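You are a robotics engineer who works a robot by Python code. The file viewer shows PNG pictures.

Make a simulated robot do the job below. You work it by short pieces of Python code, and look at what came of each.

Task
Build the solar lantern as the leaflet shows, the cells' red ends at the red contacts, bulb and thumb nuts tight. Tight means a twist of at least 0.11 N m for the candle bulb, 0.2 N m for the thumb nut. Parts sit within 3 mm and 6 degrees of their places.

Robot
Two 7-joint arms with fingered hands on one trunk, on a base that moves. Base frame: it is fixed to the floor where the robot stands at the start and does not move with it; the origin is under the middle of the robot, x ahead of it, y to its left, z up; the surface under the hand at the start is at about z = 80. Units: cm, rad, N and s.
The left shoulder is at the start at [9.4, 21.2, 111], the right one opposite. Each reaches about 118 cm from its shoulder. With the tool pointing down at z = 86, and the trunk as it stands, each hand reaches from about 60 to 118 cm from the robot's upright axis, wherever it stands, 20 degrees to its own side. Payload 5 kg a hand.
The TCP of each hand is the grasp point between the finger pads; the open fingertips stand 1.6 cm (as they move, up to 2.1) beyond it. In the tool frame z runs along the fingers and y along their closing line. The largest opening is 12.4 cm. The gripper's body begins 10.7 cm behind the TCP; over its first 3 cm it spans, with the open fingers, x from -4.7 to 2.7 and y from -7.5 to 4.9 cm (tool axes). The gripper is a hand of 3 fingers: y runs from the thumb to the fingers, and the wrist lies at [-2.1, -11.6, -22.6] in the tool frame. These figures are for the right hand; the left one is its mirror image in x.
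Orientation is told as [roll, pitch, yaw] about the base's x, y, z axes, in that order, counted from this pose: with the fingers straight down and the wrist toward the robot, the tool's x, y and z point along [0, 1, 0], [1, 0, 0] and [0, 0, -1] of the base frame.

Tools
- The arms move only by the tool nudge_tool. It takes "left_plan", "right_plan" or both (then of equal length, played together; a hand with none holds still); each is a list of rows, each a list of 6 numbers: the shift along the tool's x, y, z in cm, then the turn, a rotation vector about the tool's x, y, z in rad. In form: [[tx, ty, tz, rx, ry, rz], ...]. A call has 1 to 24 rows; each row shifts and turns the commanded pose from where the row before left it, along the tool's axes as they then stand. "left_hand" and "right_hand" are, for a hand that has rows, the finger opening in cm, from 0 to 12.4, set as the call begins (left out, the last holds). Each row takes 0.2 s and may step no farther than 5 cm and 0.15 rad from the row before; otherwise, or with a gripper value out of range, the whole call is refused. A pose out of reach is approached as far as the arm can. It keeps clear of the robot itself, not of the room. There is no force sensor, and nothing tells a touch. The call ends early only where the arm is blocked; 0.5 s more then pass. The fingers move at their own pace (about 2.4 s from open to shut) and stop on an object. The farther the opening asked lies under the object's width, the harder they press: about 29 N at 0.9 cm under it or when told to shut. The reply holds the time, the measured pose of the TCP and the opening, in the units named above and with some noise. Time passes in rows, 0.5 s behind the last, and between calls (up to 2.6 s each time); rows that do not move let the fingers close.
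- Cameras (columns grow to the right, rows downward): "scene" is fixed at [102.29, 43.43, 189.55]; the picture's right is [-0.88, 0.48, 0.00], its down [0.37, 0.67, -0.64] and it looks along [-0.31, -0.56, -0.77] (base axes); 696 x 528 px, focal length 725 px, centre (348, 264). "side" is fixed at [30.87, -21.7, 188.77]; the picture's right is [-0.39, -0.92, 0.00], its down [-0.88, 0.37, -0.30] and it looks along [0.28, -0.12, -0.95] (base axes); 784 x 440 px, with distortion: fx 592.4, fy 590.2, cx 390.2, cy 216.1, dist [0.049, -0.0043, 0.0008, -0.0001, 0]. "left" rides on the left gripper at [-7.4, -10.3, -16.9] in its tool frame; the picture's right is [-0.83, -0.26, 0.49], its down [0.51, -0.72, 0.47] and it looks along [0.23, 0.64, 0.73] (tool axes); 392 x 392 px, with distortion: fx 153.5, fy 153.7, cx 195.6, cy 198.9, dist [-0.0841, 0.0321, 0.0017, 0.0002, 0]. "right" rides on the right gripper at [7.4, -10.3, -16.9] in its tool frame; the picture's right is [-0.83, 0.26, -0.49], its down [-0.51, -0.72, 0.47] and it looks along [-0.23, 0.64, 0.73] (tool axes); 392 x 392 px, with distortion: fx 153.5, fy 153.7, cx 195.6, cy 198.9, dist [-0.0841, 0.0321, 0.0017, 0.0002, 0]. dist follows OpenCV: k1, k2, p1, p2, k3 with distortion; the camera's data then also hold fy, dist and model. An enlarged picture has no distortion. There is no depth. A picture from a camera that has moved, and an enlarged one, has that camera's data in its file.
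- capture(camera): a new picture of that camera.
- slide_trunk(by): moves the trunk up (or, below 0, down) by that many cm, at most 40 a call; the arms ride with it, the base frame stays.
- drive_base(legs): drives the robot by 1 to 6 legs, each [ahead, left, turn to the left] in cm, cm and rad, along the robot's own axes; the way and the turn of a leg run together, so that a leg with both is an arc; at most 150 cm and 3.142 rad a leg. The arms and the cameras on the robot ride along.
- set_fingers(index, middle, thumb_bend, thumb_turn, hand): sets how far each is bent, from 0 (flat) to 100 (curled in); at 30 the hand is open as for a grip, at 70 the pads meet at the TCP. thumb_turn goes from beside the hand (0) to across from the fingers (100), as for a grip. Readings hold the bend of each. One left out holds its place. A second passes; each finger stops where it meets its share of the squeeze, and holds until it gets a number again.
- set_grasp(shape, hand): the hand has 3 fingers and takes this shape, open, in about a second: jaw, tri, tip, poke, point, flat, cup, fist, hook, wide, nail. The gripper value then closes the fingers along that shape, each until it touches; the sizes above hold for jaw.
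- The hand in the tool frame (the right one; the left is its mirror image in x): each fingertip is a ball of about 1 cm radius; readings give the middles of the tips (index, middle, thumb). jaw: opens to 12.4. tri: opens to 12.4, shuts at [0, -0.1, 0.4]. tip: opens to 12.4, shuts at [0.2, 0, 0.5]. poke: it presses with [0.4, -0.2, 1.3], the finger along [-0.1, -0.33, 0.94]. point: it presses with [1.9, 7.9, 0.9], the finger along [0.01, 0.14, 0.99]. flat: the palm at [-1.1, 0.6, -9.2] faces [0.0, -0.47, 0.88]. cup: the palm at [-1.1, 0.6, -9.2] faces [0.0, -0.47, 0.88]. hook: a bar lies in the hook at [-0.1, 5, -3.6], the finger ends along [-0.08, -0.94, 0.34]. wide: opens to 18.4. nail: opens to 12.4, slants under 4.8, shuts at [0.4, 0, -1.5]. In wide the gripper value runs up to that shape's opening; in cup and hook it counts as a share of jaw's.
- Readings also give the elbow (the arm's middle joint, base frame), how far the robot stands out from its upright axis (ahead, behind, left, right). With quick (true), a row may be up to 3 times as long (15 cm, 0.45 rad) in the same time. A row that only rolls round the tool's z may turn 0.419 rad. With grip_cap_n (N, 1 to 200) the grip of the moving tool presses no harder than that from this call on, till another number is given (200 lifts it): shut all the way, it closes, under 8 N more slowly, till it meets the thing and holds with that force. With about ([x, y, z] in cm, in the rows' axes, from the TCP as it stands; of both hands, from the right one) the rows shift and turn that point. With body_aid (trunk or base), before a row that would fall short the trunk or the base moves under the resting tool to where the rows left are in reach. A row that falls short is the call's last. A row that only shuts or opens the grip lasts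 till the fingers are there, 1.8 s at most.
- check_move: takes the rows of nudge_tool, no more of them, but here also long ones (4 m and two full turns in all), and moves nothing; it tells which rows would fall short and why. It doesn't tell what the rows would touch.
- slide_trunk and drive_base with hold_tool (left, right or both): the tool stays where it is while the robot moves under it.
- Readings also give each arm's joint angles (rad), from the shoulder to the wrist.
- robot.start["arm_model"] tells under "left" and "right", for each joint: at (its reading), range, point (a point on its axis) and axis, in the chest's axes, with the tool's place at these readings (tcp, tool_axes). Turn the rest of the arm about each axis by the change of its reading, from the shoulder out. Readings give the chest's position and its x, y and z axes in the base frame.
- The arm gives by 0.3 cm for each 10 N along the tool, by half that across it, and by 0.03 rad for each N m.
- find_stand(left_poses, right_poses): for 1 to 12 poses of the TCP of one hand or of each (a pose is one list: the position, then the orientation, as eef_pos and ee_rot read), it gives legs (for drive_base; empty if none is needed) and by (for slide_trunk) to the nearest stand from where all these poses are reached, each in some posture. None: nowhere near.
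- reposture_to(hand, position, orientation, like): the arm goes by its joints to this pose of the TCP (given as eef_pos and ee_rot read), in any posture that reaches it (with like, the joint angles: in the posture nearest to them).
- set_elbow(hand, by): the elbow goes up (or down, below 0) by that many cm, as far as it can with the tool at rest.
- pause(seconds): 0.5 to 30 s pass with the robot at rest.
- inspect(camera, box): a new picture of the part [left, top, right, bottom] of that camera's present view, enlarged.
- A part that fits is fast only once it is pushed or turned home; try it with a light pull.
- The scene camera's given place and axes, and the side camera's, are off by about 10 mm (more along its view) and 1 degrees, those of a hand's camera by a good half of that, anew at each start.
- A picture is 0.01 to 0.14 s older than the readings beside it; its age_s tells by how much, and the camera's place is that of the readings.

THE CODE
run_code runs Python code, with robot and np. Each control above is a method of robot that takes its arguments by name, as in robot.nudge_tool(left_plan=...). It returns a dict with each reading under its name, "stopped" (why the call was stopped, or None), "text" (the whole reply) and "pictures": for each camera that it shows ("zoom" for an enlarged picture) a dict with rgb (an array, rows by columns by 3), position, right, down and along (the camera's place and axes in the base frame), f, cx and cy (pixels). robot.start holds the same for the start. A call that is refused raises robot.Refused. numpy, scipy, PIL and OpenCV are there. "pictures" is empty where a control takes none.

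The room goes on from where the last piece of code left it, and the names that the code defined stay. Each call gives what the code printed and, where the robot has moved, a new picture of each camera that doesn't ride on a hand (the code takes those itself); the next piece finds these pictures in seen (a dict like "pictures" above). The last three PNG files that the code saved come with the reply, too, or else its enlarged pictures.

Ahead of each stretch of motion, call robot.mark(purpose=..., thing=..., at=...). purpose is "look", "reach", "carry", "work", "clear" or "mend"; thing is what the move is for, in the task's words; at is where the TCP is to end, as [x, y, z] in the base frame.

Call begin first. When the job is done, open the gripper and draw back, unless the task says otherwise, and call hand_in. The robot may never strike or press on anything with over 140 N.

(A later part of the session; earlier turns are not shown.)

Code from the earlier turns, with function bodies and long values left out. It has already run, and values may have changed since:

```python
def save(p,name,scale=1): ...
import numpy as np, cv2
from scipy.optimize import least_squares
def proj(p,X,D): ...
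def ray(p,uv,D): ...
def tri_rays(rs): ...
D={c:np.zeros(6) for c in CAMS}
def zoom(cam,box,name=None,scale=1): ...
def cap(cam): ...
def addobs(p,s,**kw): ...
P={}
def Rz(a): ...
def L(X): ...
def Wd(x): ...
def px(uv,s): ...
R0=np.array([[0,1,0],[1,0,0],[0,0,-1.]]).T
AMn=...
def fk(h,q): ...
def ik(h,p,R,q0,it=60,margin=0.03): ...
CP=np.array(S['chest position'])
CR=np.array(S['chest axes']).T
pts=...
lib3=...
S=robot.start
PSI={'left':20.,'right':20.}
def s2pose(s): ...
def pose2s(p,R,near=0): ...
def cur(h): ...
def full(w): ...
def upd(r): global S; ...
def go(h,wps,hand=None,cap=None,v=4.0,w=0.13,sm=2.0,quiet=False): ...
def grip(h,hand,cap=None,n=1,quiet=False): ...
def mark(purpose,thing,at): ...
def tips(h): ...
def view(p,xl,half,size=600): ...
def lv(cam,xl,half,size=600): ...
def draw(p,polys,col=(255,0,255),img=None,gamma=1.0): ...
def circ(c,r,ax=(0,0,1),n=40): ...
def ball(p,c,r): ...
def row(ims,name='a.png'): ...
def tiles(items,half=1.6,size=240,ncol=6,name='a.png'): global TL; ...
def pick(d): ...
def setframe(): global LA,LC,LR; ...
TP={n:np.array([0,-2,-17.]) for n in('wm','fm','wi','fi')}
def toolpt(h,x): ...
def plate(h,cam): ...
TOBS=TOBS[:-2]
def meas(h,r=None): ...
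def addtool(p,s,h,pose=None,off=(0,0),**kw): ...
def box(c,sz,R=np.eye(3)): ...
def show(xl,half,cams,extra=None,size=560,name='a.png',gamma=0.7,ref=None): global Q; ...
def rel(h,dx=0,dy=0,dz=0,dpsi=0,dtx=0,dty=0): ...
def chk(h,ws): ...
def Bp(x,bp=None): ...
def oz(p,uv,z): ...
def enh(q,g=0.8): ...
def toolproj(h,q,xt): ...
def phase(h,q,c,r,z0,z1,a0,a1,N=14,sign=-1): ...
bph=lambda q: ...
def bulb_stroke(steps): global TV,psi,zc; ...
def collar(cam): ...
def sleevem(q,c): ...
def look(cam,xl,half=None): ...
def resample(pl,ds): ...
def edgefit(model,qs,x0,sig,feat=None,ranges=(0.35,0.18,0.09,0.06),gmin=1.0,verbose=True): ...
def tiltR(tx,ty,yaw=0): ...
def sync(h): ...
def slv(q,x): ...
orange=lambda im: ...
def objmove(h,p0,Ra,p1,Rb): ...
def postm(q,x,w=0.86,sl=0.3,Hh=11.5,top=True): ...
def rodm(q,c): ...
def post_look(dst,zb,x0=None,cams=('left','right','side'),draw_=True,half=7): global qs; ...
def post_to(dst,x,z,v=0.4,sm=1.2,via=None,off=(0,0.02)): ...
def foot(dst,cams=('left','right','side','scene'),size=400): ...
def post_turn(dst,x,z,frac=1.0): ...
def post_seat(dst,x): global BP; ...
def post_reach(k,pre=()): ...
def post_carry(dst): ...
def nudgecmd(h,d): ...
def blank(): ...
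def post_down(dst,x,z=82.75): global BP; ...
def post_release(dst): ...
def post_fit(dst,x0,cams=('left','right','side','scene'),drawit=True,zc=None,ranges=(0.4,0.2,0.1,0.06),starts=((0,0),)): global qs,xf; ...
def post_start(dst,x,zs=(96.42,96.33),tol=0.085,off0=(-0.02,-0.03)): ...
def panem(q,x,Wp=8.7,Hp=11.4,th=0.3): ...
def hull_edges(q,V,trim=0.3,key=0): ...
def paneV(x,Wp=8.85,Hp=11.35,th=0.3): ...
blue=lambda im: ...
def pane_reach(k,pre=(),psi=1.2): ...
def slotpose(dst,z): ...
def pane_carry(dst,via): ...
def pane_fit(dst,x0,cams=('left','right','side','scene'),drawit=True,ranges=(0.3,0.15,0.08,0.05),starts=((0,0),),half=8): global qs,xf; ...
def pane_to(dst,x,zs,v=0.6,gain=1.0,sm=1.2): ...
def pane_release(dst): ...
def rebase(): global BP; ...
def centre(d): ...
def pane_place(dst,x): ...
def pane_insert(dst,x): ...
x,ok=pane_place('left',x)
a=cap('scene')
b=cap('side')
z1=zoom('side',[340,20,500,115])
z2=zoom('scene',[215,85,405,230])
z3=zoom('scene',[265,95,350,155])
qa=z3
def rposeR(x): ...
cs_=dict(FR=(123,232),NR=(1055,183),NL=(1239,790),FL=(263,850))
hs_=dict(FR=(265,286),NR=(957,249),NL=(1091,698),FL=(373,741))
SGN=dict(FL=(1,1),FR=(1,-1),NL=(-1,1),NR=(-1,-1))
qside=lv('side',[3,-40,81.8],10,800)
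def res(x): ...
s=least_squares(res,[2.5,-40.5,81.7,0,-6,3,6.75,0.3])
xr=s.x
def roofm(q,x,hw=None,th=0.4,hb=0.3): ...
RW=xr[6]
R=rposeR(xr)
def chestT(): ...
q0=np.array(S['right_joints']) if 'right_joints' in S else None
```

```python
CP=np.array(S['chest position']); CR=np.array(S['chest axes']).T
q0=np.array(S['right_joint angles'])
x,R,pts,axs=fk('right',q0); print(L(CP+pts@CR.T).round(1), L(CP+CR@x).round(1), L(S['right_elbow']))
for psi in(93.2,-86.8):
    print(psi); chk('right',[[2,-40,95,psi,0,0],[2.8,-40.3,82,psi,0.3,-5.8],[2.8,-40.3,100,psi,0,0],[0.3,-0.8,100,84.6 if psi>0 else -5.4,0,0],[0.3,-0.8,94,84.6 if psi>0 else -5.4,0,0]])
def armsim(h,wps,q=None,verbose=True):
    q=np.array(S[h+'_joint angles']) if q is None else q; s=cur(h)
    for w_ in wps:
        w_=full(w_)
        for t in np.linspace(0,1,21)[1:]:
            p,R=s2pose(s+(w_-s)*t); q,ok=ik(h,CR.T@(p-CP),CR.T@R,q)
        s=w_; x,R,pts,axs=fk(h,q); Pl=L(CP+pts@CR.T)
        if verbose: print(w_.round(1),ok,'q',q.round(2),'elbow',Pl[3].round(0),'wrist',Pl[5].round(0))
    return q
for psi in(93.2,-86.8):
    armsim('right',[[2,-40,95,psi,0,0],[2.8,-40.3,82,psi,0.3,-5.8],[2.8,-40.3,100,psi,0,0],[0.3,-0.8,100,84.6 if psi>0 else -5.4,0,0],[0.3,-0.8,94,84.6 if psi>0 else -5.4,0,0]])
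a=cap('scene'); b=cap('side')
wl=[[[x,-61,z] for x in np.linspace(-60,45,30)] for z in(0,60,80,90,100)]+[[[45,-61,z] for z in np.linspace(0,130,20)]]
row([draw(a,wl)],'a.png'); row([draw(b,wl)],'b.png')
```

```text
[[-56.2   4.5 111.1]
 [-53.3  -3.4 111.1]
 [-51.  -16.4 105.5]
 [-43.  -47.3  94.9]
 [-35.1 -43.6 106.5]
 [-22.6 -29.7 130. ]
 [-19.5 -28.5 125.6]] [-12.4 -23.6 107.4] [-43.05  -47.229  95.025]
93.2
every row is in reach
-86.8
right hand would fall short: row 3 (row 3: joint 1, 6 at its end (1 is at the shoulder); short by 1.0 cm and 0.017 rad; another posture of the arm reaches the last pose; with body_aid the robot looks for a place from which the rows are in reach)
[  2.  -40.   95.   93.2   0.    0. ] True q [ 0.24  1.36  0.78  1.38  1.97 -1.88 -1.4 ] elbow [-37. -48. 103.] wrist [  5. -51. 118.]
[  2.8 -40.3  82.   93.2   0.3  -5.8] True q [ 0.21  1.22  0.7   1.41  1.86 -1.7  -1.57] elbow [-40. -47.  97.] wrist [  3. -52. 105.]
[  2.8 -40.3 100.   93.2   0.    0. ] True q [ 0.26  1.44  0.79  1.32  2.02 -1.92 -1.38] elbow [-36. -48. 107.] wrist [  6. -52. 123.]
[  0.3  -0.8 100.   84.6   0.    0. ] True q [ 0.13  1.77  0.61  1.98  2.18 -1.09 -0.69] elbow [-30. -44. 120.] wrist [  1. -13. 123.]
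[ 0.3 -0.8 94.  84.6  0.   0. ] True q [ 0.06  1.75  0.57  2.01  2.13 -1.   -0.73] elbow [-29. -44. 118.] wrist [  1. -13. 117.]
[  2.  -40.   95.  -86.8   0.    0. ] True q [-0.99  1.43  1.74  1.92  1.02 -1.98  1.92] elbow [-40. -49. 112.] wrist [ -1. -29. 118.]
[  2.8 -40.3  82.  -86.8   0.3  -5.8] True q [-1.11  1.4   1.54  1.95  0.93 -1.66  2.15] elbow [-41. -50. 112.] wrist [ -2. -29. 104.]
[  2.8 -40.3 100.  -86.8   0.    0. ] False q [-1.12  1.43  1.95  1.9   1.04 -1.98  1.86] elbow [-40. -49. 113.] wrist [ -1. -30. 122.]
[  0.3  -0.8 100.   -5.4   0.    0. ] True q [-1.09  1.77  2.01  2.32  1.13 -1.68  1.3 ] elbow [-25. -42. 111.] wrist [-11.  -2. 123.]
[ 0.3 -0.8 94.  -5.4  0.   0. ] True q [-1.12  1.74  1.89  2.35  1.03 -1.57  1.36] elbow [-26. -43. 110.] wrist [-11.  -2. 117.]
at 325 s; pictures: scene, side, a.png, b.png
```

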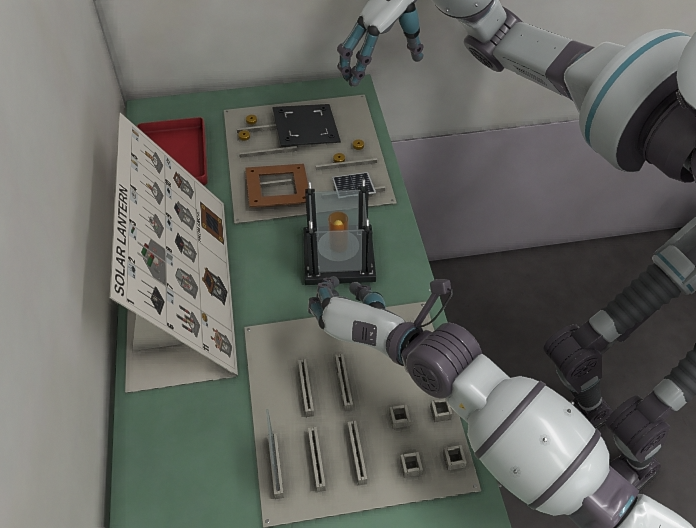

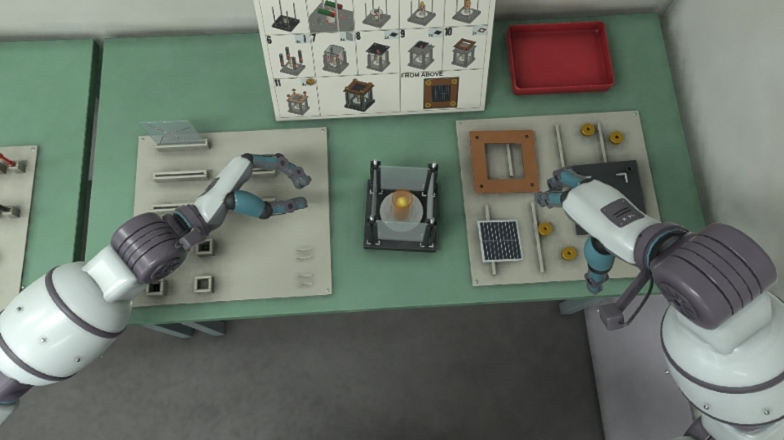

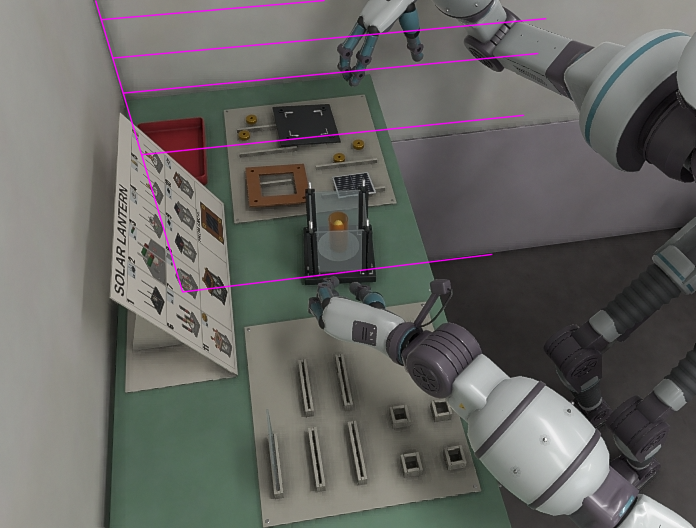

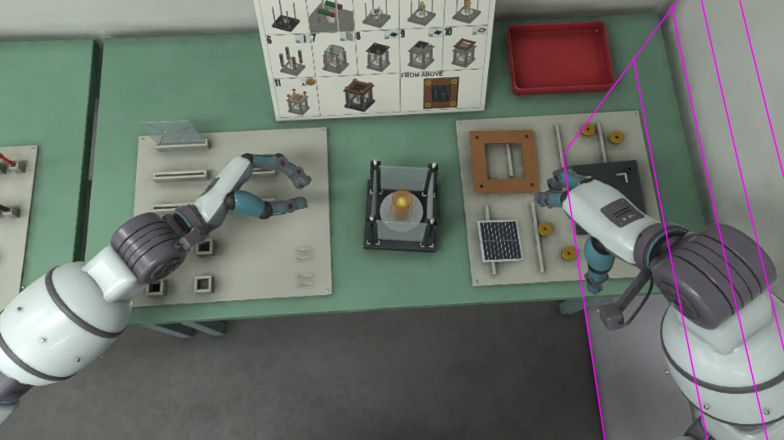

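```python
def armpts(h,q=None):
    q=np.array(S[h+'_joint angles']) if q is None else q
    x,R,pts,axs=fk(h,q); return L(CP+pts@CR.T),(axs@CR.T)@LR
ims=[]
for cam,p in(('scene',a),('side',b)):
    q=dict(p); q['rgb']=cv2.resize(p['rgb'],None,fx=2,fy=2,interpolation=cv2.INTER_CUBIC); q['f']=p['f']*2; q['cx']=p['cx']*2+.5; q['cy']=p['cy']*2+.5
    if 'fy' in p: q['fy']=p['fy']*2
    pl=[];pl2=[]
    for h in('left','right'):
        Pl,Al=armpts(h); w_=Pl[5]; f_=Al[4]*np.sign(Al[4]@(Pl[3]-w_))
        pl+=[[w_,w_+f_*42],[w_-Al[5]*6,w_+Al[5]*6],[Pl[3]-Al[3]*5,Pl[3]+Al[3]*5]]
        for d_,r_ in((0,6),(14,7),(20,7.5),(26,6)): 
            bb_=ball(q,w_+f_*d_,r_); pl2+= bb_ if isinstance(bb_,list) else [bb_]
        bb_=ball(q,Pl[3],6); pl2+= bb_ if isinstance(bb_,list) else [bb_]
    row([draw(q,pl2,(0,255,255),draw(q,pl))],'a.png' if cam=='scene' else 'b.png')
```

```text
at 325 s; pictures: a.png, b.png
```

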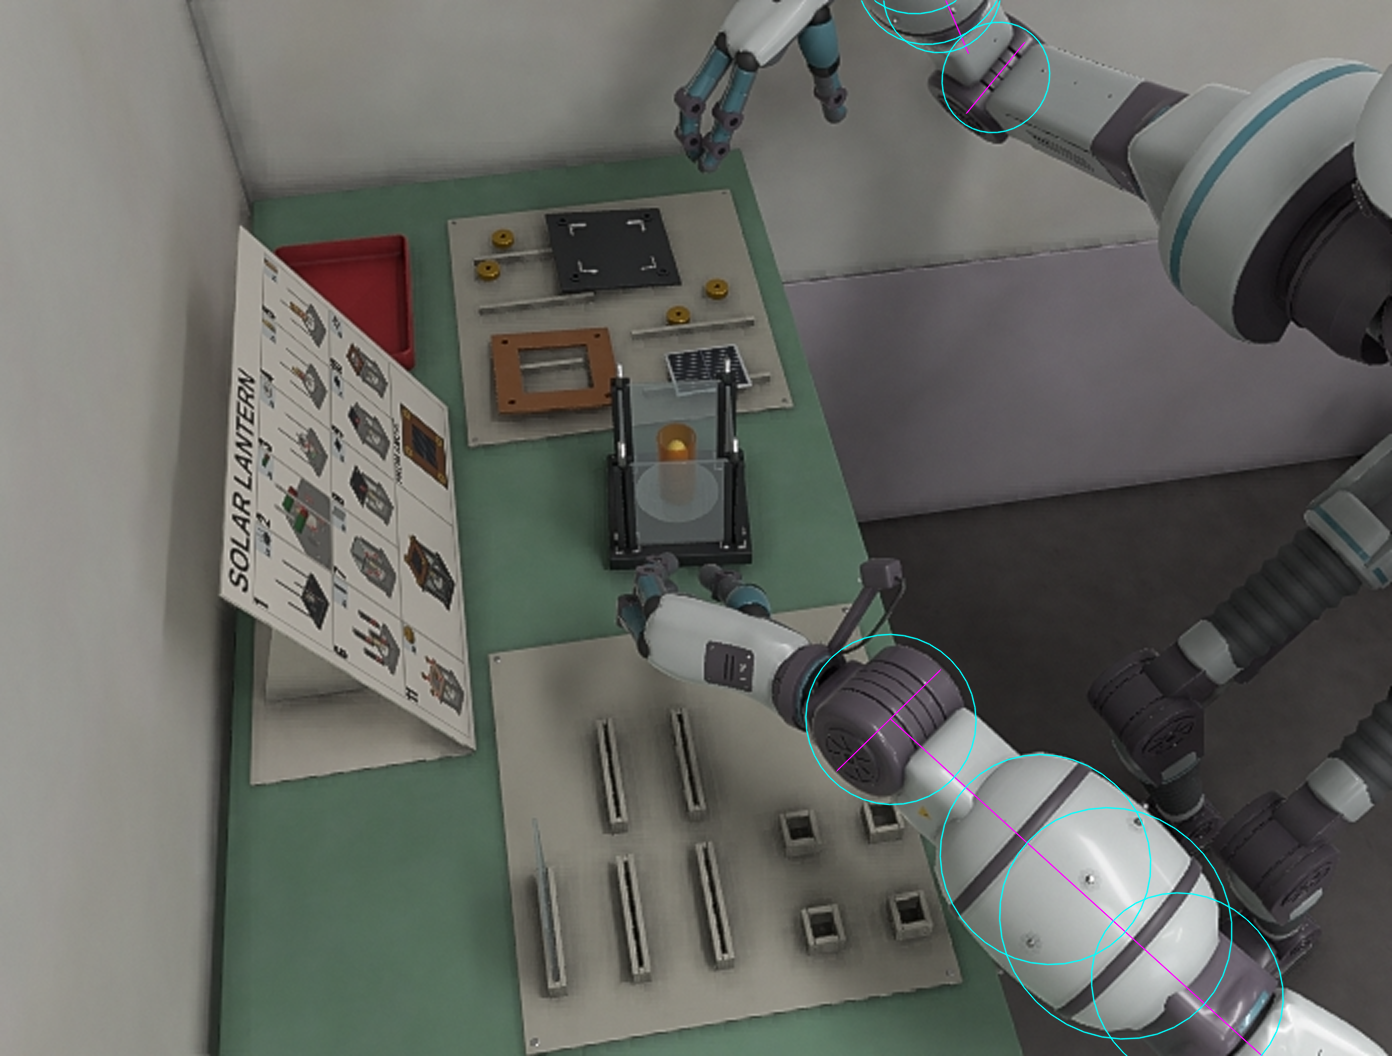

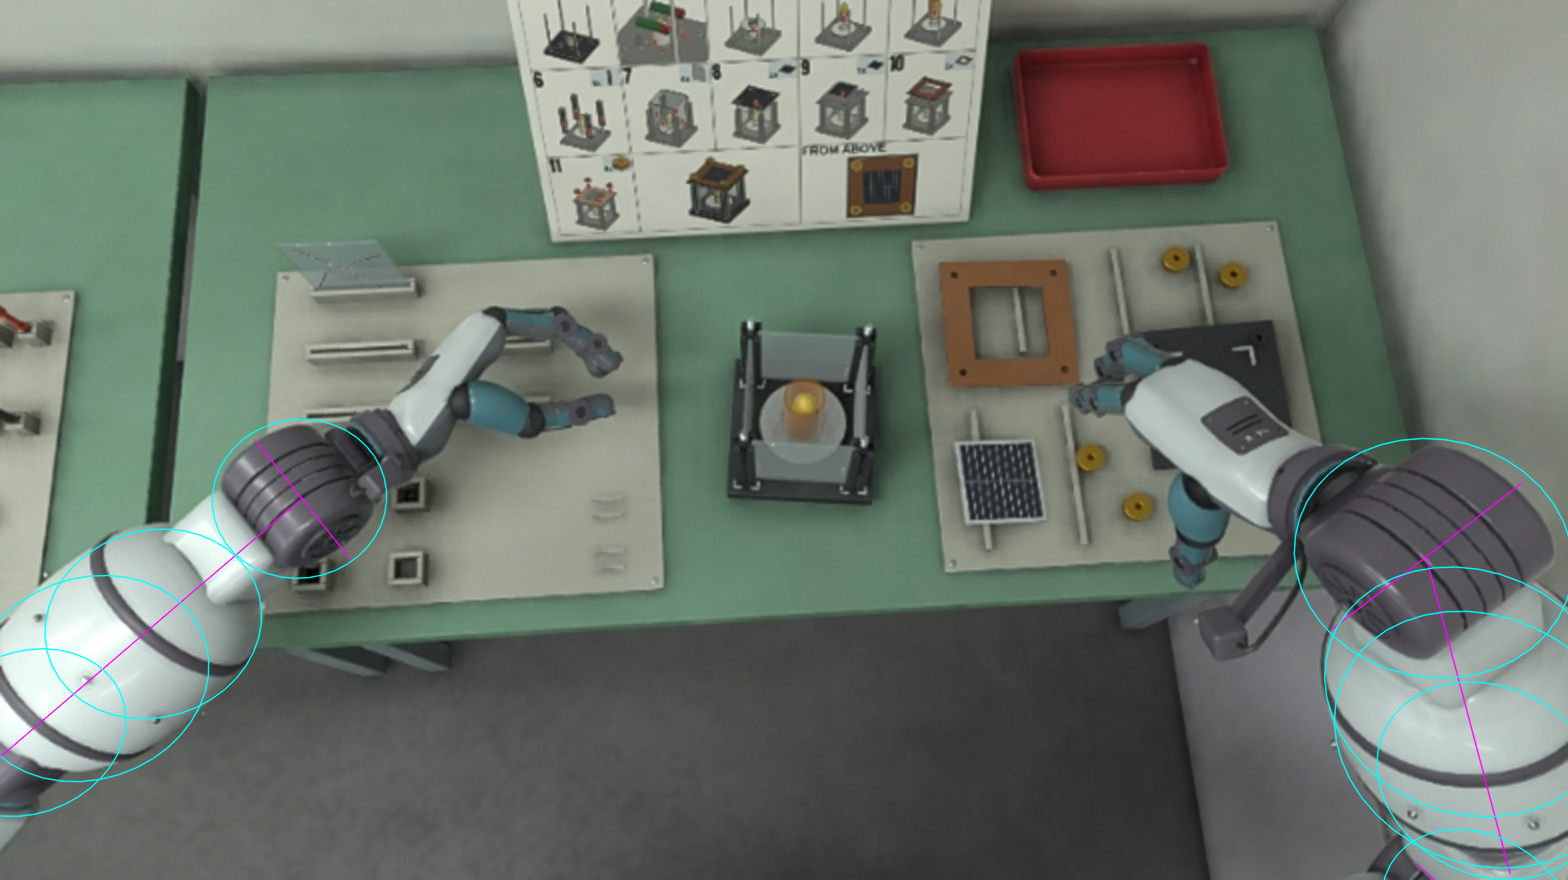

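```python
def railm(x):  # x: far end xy, near end xy, width, top z
    a_,b_=np.array(x[:2]),np.array(x[2:4]); d=a_-b_; n=np.linalg.norm(d)
    return box([*(a_+b_)/2,(x[5]+80.6)/2],[n,x[4],x[5]-80.6],Rz(np.arctan2(d[1],d[0])))
zs=zoom('side',[450,105,665,290]); save(zs,'b.png',2); print(zs['rgb'].shape)
zc=z2
for nm,uv in dict(r2far=(182,497),r2near=(599,450),r1far=(163,322),r4far=(738,591),r4near=(1185,537),r3near=(558,688),r5far=(780,795),r5near=(1242,741)).items():
    print(nm,oz(zc,px(np.array(uv,float),2),81.8).round(2))
print({k:L(v).round(2) for k,v in P.items() if k[:2]=='RS' or k[0]=='N'})
```

```text
(443, 784, 3)
r2far [ 17.96 -32.5   81.8 ]
r2near [  5.22 -32.66  81.8 ]
r1far [ 18.09 -40.75  81.8 ]
r4far [  1.79 -25.75  81.8 ]
r4near [-11.79 -26.01  81.8 ]
r3near [  7.51 -22.45  81.8 ]
r5far [  1.64 -17.06  81.8 ]
r5near [-11.9  -17.17  81.8 ]
{'N1': array([ 16.53, -38.61,  82.  ]), 'N2': array([ 14.56, -43.99,  82.  ]), 'N3': array([ -3.61, -27.7 ,  82.  ]), 'N4': array([ -8.49, -31.52,  82.01]), 'RS1': array([-12.9 , -14.15,  80.6 ]), 'RS4': array([ 19.52, -13.62,  80.59]), 'RS2': array([-12.32, -49.58,  80.58])}
at 325 s; pictures: b.png
```

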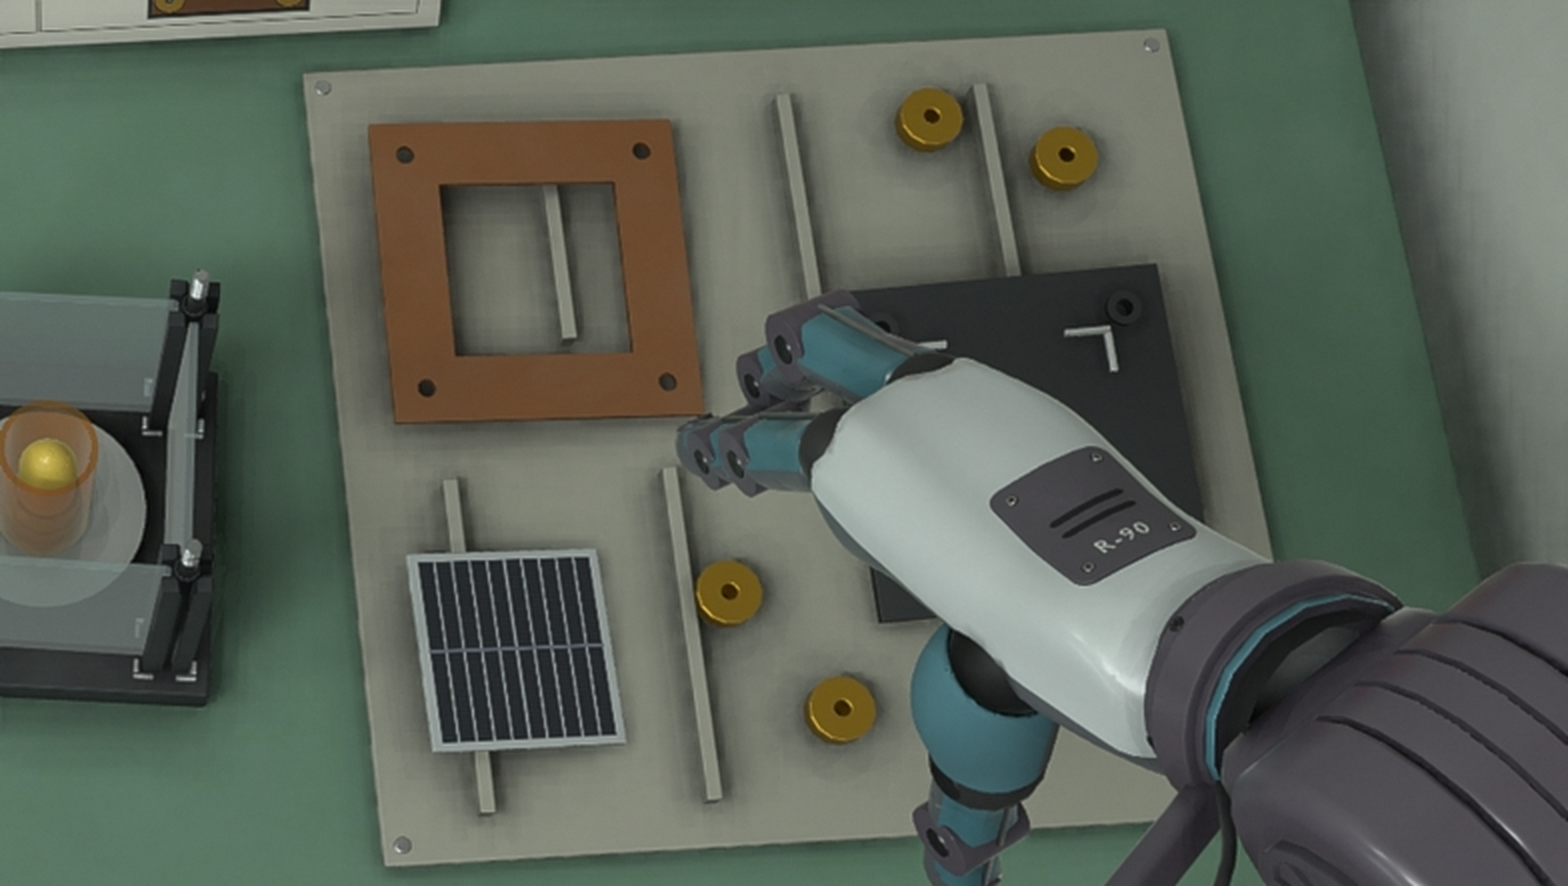

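```python
def tri2(uva,uvb): 
    X,e=tri_rays([ray(zc,px(np.array(uva,float),2),D),ray(zs,px(np.array(uvb,float),2),D)]); return L(X).round(2),e
for nm,(u1,u2) in dict(r2far=((182,497),(783,95)),r1far=((163,322),(981,85)),r4far=((738,591),(670,468)),r4near=((1185,537),(714,799)),r3near=((558,688),(570,338)),r5near=((1242,741),(487,811)),
   fFL=((254,884),(369,125)),fFR=((226,602),(670,120)),fNR=((653,573),(705,414)),sFR=((855,669),(595,549)),sNR=((1119,634),(625,741)),sNL=((1175,783),(432,750)),sFL=((903,819),(406,555))).items():
    print(nm,*tri2(u1,u2))
# frame and panel fits
def framem(q,x,full_=False):
    R=rposeR(x); c=np.array(x[:3]); hw=x[6] if len(x)>6 else FW; iw=x[7] if len(x)>7 else FI
    sq=np.array([[1,1,0],[1,-1,0],[-1,-1,0],[-1,1,0],[1,1,0.]]); out=[c+(sq*hw)@R.T,c+(sq*iw)@R.T]
    for k,sg in SGN.items(): out.append(circ(c+R@np.array([5*sg[0],5*sg[1],0]),0.37,R[:,2]))
    if full_: out+=box(c-R[:,2]*FT/2,[2*hw,2*hw,FT],R)
    return out
FT=0.4
fpts={'FL':((301,845),(405,154)),'FR':((276,626),(641,150)),'NR':((611,603),(668,381)),'NL':((652,819),(427,387))}
def res(x):
    R=rposeR(x); out=[]
    for k,(u1,u2) in fpts.items():
        X=Wd(x[:3]+R@np.array([SGN[k][0]*5,SGN[k][1]*5,0])); out+=list(proj(zc,X,D)-px(np.array(u1,float),2))+list(proj(zs,X,D)-px(np.array(u2,float),2))
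    for k,u2,u3 in(('FL',(369,125),(440,185)),('FR',(670,120),(614,182)),('NR',(705,414),(633,352)),('NL',(395,423),(455,356))):
        for uu,j in((u2,6),(u3,7)): out+=list(proj(zs,Wd(x[:3]+R@np.array([SGN[k][0]*x[j],SGN[k][1]*x[j],0])),D)-px(np.array(uu,float),2))
    return np.array(out)
s=least_squares(res,[10.5,-21.4,81.9,4,-3,0,6.3,3.4]); xfr=s.x; print('frame',xfr.round(2),abs(s.fun).max().round(1)); FW,FI=xfr[6:8]
spts=dict(FR=((855,669),(595,549)),NR=((1119,634),(625,741)),NL=((1175,783),(432,750)),FL=((903,819),(406,555)))
def res(x):
    R=rposeR(x); out=[]
    for k,(u1,u2) in spts.items():
        X=Wd(x[:3]+R@np.array([SGN[k][0]*x[6],SGN[k][1]*x[7],0])); out+=list(proj(zc,X,D)-px(np.array(u1,float),2))+list(proj(zs,X,D)-px(np.array(u2,float),2))
    return np.array(out)
s=least_squares(res,[-5.5,-19,81.5,10,0,2,4,4]); xsp=s.x; print('panel',xsp.round(2),abs(s.fun).max().round(1))
ST_=0.3
def solm(q,x): R=rposeR(x); return box(np.array(x[:3])-R[:,2]*ST_/2,[8,8,ST_],R)
show([4,-21,81.5],15,['scene','side'],extra=lambda q:framem(q,xfr,True)+solm(q,xsp),size=900)
```

```text
r2far [ 17.94 -32.73  81.57] [0.037, 0.037]
r1far [ 18.09 -41.14  81.46] [0.018, 0.018]
r4far [  1.75 -26.1   81.47] [0.008, 0.008]
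r4near [-11.83 -26.2   81.63] [0.001, 0.001]
r3near [  7.47 -22.66  81.57] [0.04, 0.04]
r5near [-11.93 -17.35  81.62] [0.01, 0.01]
fFL [ 16.79 -15.08  82.55] [0.02, 0.02]
fFR [ 16.92 -27.82  81.64] [0.004, 0.004]
fNR [  4.16 -27.94  80.88] [0.02, 0.02]
sFR [ -1.32 -22.87  80.85] [0.011, 0.011]
sNR [ -9.27 -23.17  80.86] [0.047, 0.047]
sNL [ -9.57 -15.33  82.26] [0.011, 0.011]
sFL [ -1.67 -15.02  82.31] [0.023, 0.023]
frame [ 10.46 -21.49  81.83   4.4   -3.34   0.63   6.4    3.68] 0.6
panel [ -5.46 -19.1   81.57  10.31   0.08   2.29   3.97   3.99] 0.7
at 325 s; pictures: a.png
```

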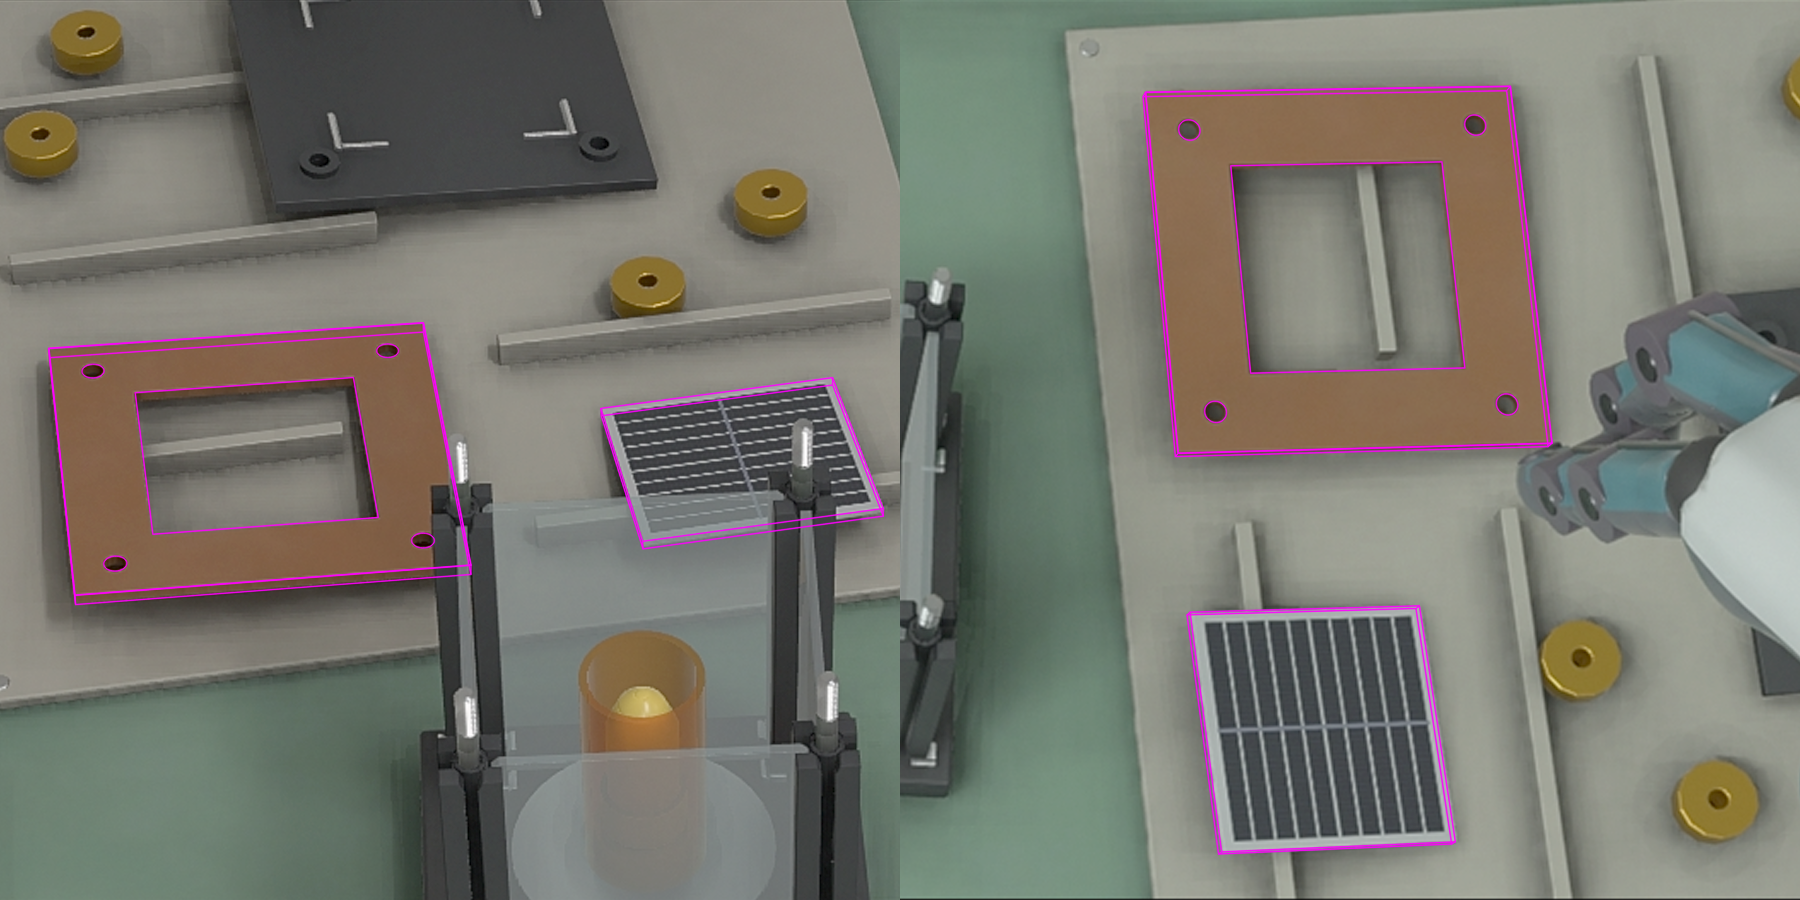

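```python
h='right'
Rr=rposeR(xr)
def plate_state(x,loc,psi_rel):
    """tool state whose TCP is at the plate-frame point loc, square to the plate"""
    R=rposeR(x); return np.array([*(np.array(x[:3])+R@np.array(loc,float)),x[5]+psi_rel,x[3],x[4]])
g1=plate_state(xr,[0.4,0,2.6],90); print(g1.round(2))
mark('reach','roof plate',plate_state(xr,[0.4,0,0.2],90))
upd(robot.set_grasp(shape='wide',hand='right')); print(S['right_fingertips'],S['right_width'],S['right_bend'])
sync(h); PSI[h]=20
go(h,[plate_state(xr,[0.4,0,9],90),g1],hand=15.2,cap=10,v=[4,2.5])
print(S['right_fingertips'],L(S['right_elbow']).round(1)); print(tips(h).round(2))
def tipb(h,r=0.95): 
    T_=tips(h); return lambda q:[c for t in T_ for c in (lambda b:b if isinstance(b,list) else [b])(ball(q,t,r))]
show(xr[:3]+[0,0,1],11,['scene','side','right'],extra=lambda q:roofm(q,xr),ref=tipb(h),size=640)
```

```text
[  2.39 -40.29  84.37  93.17   0.33  -5.8 ]
[[0.94, 10.04, -1.77], [-1.6, 9.99, -1.63], [0.08, -10.33, -1.93]] 18.16 [14.0, 17.0, 0.0, 100.0]
right t 329.6 at [  2.39 -40.22  84.41  93.02   0.25  -5.58] err [ 0.    0.07  0.04 -0.15 -0.09  0.22] w 15.17 bend [25.0, 24.0, 0.0, 100.0] stop None
[[0.89, 8.56, -0.51], [-1.65, 8.6, -0.31], [-0.03, -8.69, -0.58]] [-40.3 -47.5  97.8]
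[[  1.   -31.72  84.82]
 [  3.54 -31.55  84.87]
 [  2.82 -48.9   85.  ]]
at 330 s; pictures: scene, side, a.png
```

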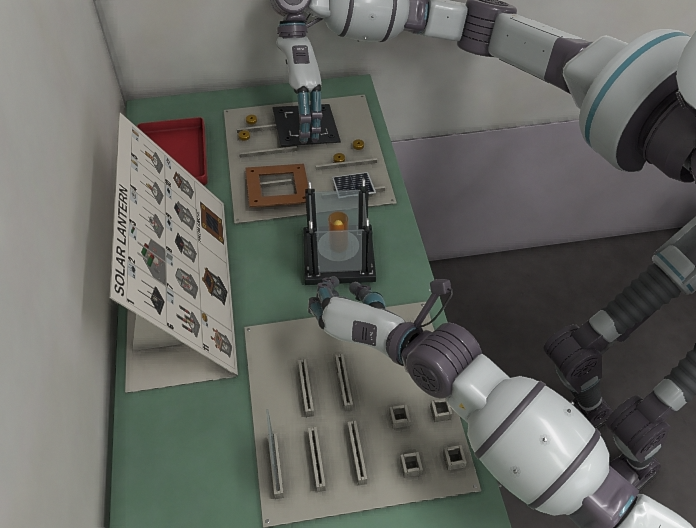

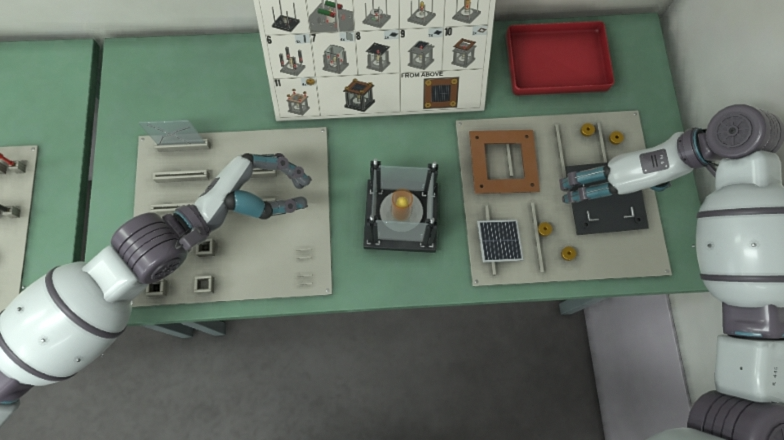

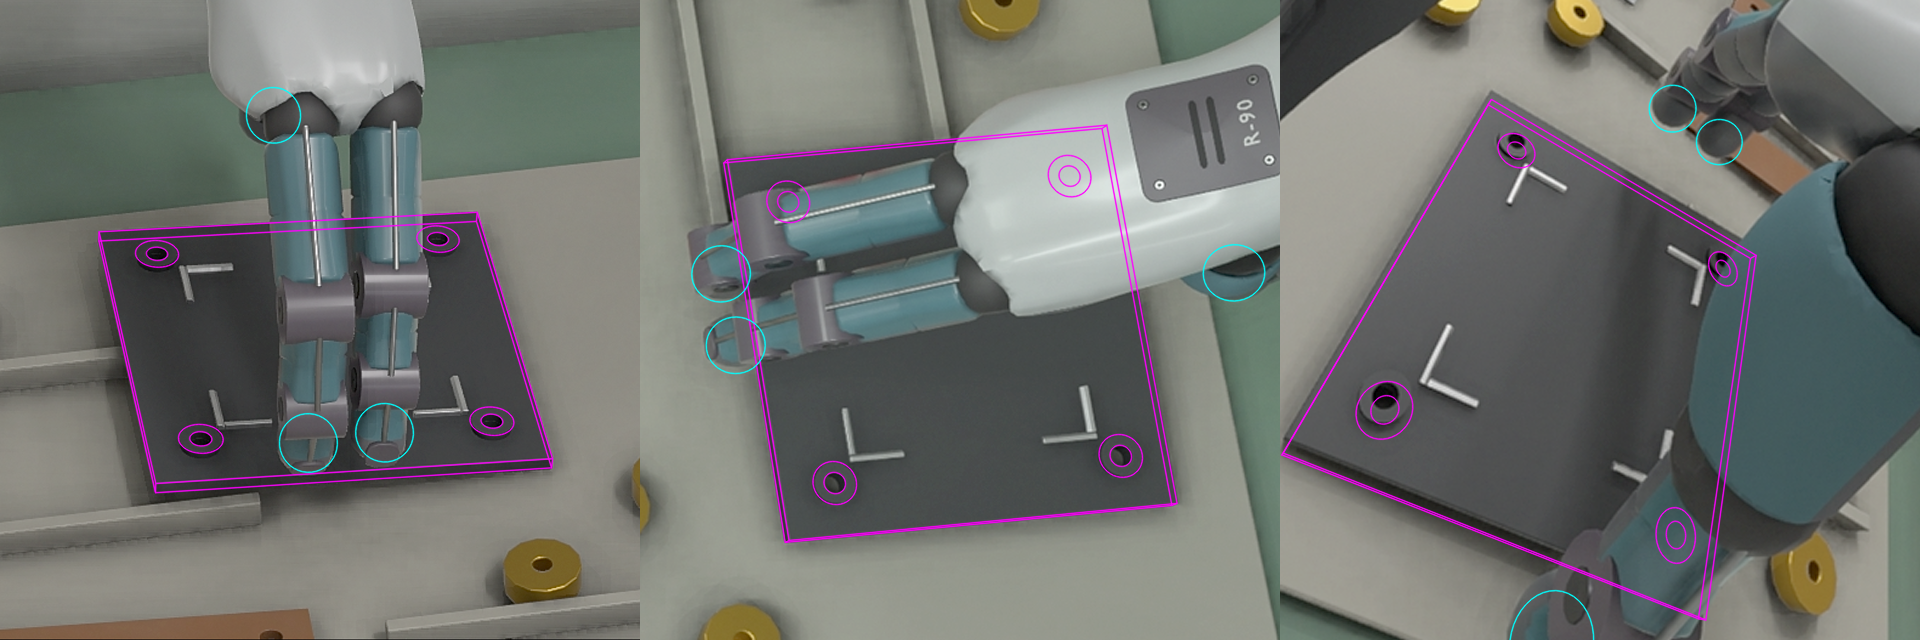

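```python
print(TP)
pr_=cap('right'); save(pr_,'c.png',3)
q1_,X1=plate('right','side'); q2_,X2=plate('right','scene')
row([draw(view(q1_,X1.mean(0),2.5,600),[[x] for x in X1]),draw(view(q2_,X2.mean(0),2.5,600),[[x] for x in X2])],'b.png')
import dis
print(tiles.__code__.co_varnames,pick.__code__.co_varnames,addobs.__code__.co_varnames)
print(lib3[4400:])
```

```text
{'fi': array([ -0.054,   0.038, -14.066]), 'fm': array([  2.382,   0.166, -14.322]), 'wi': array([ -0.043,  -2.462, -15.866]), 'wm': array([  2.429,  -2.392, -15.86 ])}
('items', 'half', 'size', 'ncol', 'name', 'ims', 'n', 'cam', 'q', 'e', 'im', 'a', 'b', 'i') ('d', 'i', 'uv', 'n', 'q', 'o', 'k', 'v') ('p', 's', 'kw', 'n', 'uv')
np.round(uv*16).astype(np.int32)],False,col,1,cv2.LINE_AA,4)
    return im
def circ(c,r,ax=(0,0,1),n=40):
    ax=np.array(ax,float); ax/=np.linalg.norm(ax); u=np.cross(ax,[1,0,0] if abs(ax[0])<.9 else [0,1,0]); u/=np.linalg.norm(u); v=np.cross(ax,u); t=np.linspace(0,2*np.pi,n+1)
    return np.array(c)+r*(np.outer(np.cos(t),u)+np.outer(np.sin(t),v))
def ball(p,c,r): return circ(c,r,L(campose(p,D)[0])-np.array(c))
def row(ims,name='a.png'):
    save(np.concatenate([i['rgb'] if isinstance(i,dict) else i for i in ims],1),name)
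at 330 s; pictures: c.png, b.png
```

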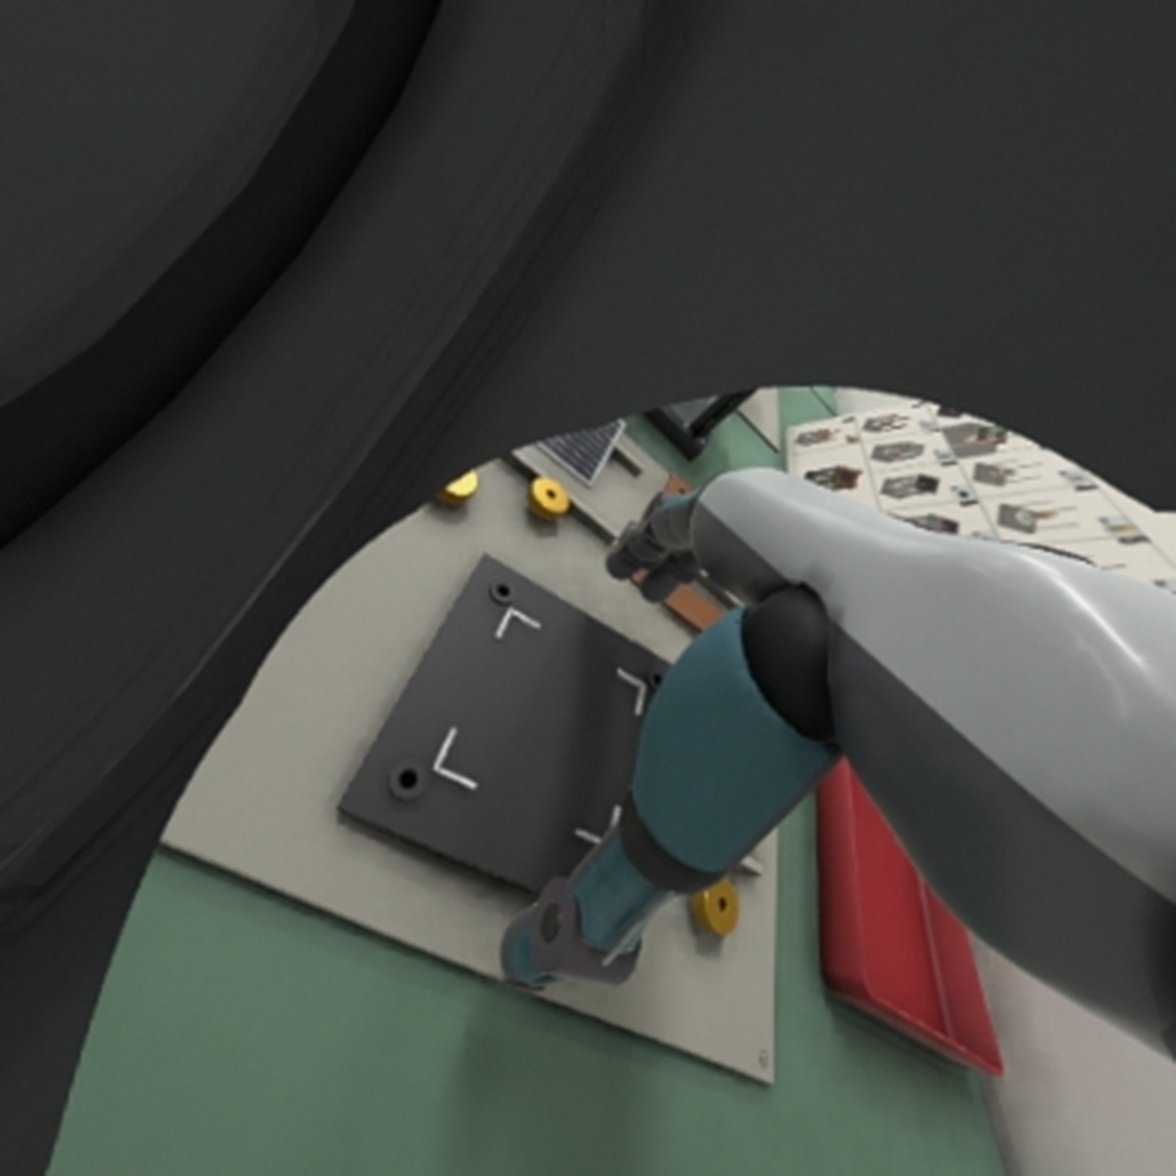

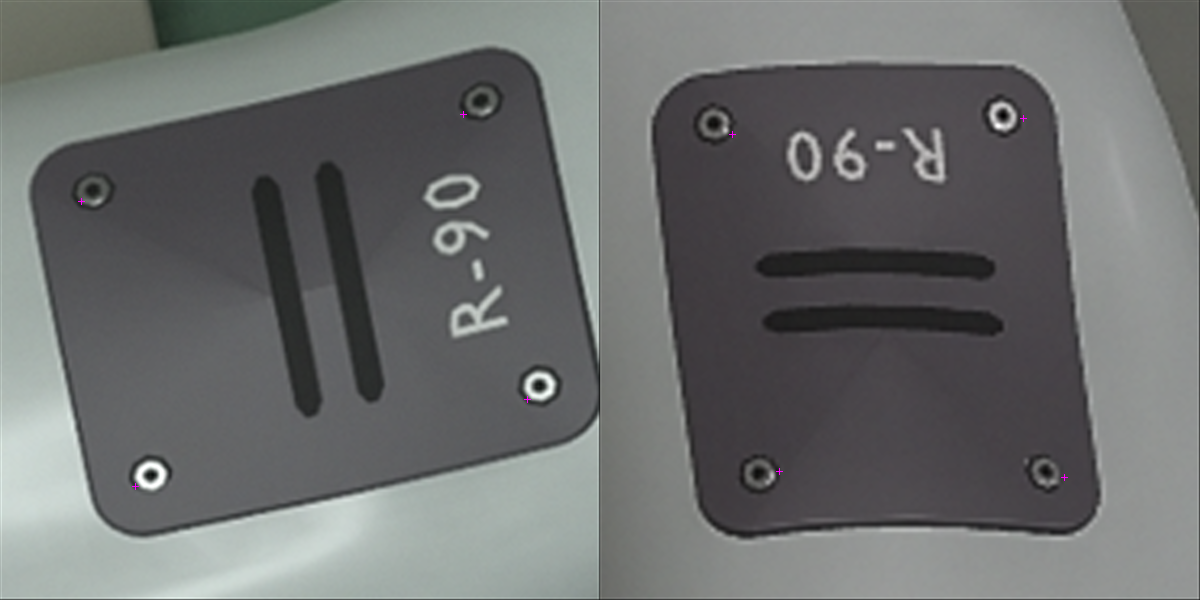

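```python
addtool(view(q1_,X1.mean(0),2.5,600),1,'right',fm=(92,191),fi=(151,474),wm=(481,101),wi=(539,385))
addtool(view(q2_,X2.mean(0),2.5,600),1,'right',off=(600,0),wm=(714,123),wi=(1002,116),fm=(758,472),fi=(1045,471))
TOBS_R=TOBS[-8:]; del TOBS[-8:]
for n in('fm','fi','wm','wi'):
    X,e=tri_rays([ray(o[1],o[2],D) for o in TOBS_R if o[0]==n]); print(n,(L(X)-toolpt(h,TP[n]*[-1,1,1])).round(2),e)
g2=plate_state(xr,[0.25,0,0.02],90)+[0,-0.03,0,0,0.8,0]
go(h,[g2],v=1.2,sm=1.5); print(tips(h).round(2))
grip(h,12.0,cap=10); print(S['right_fingertips']); print(tips(h).round(2))
show(xr[:3]+[0,0,0.5],10,['scene','side','right'],extra=lambda q:roofm(q,xr),ref=tipb(h),size=640)
```

```text
fm [ 0.15 -0.17 -0.12] [0.017, 0.017]
fi [ 0.14 -0.19 -0.06] [0.009, 0.009]
wm [ 0.12 -0.19 -0.01] [0.012, 0.012]
wi [ 0.16 -0.17 -0.08] [0.009, 0.009]
right t 330.9 at [  2.49 -40.36  81.89  93.01   1.22  -5.78] err [-0.01 -0.04  0.1  -0.16  0.08  0.02] w 15.17 bend [25.0, 24.0, 0.0, 100.0] stop None
[[  1.1  -31.87  82.44]
 [  3.64 -31.69  82.5 ]
 [  2.92 -49.04  82.33]]
right t 332.2 at [  2.46 -40.36  81.9   93.     1.23  -5.77] err [-0.04 -0.05  0.11 -0.17  0.1   0.03] w 13.14 bend [29.0, 28.0, 38.0, 97.0] stop None
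[[0.86, 7.55, 0.29], [-1.63, 7.55, 0.28], [0.03, -7.54, -0.03]]
[[  1.23 -32.86  81.65]
 [  3.7  -32.73  81.91]
 [  2.83 -47.89  81.81]]
at 332 s; pictures: scene, side, a.png
```

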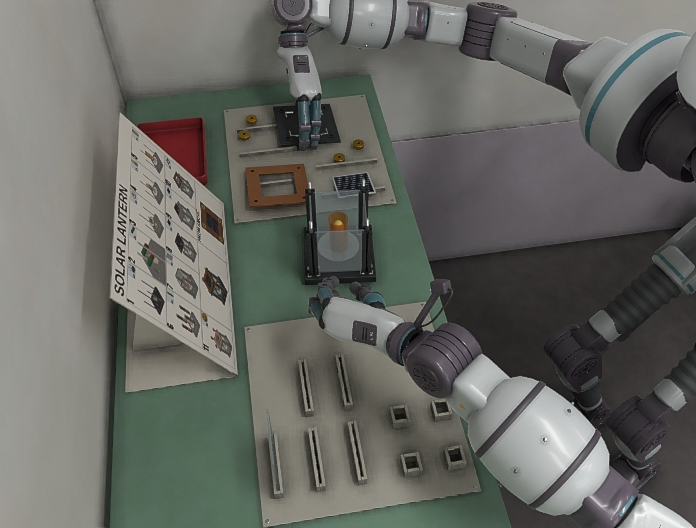

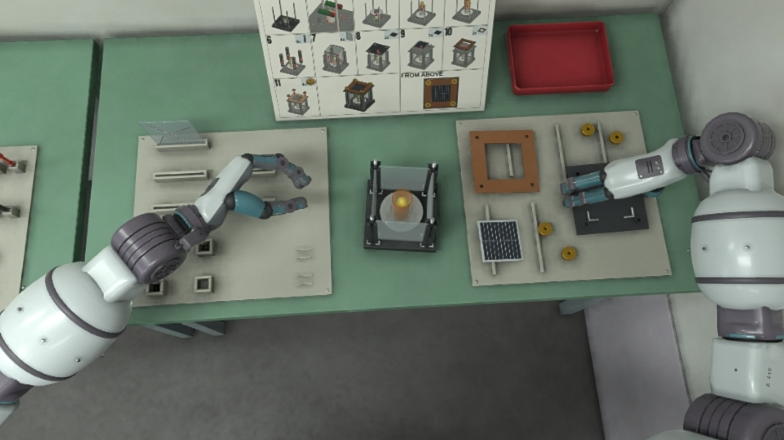

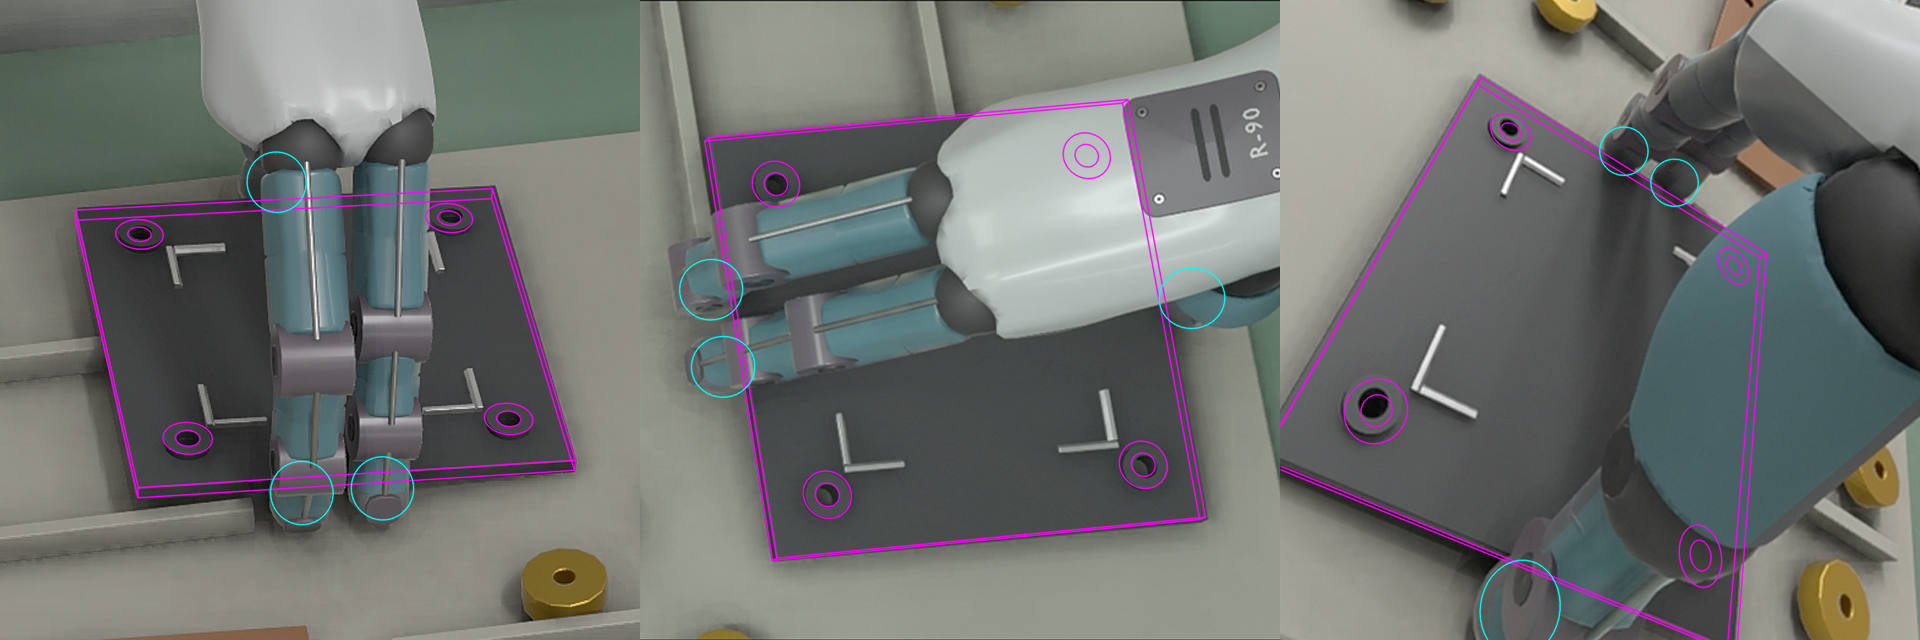

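```python
def obj_in_tool(h,x):
    p,R=meas(h); return R.T@(Wd(x[:3])-p),R.T@LR@rposeR(x)
def obj_pred(h,ot,yaw_near=0):
    p,R=meas(h); M=LR.T@R@ot[1]; c=L(p+R@ot[0]); s_=pose2s(Wd(c),LR@M@R0,yaw_near); return np.array([*c,s_[4],s_[5],s_[3]])
RT=obj_in_tool(h,xr); print(RT[0].round(2))
mark('carry','roof plate',[*Bp([0,0,94.0])])
go(h,[rel(h,dz=3.0)],v=1.0,sm=2)
xp=obj_pred(h,RT); print(xp.round(2))
show(xp[:3],10,['scene','side','right'],extra=lambda q:roofm(q,xp),ref=tipb(h),size=640)
```

```text
[0.22 0.07 0.14]
right t 333.7 at [  2.46 -40.29  84.85  92.99   1.21  -5.74] err [-0.04  0.02  0.06 -0.18  0.08  0.06] w 13.13 bend [29.0, 28.0, 38.0, 97.0] stop None
[  2.25 -40.23  84.69   0.32  -5.77   3.15]
at 334 s; pictures: scene, side, a.png
```

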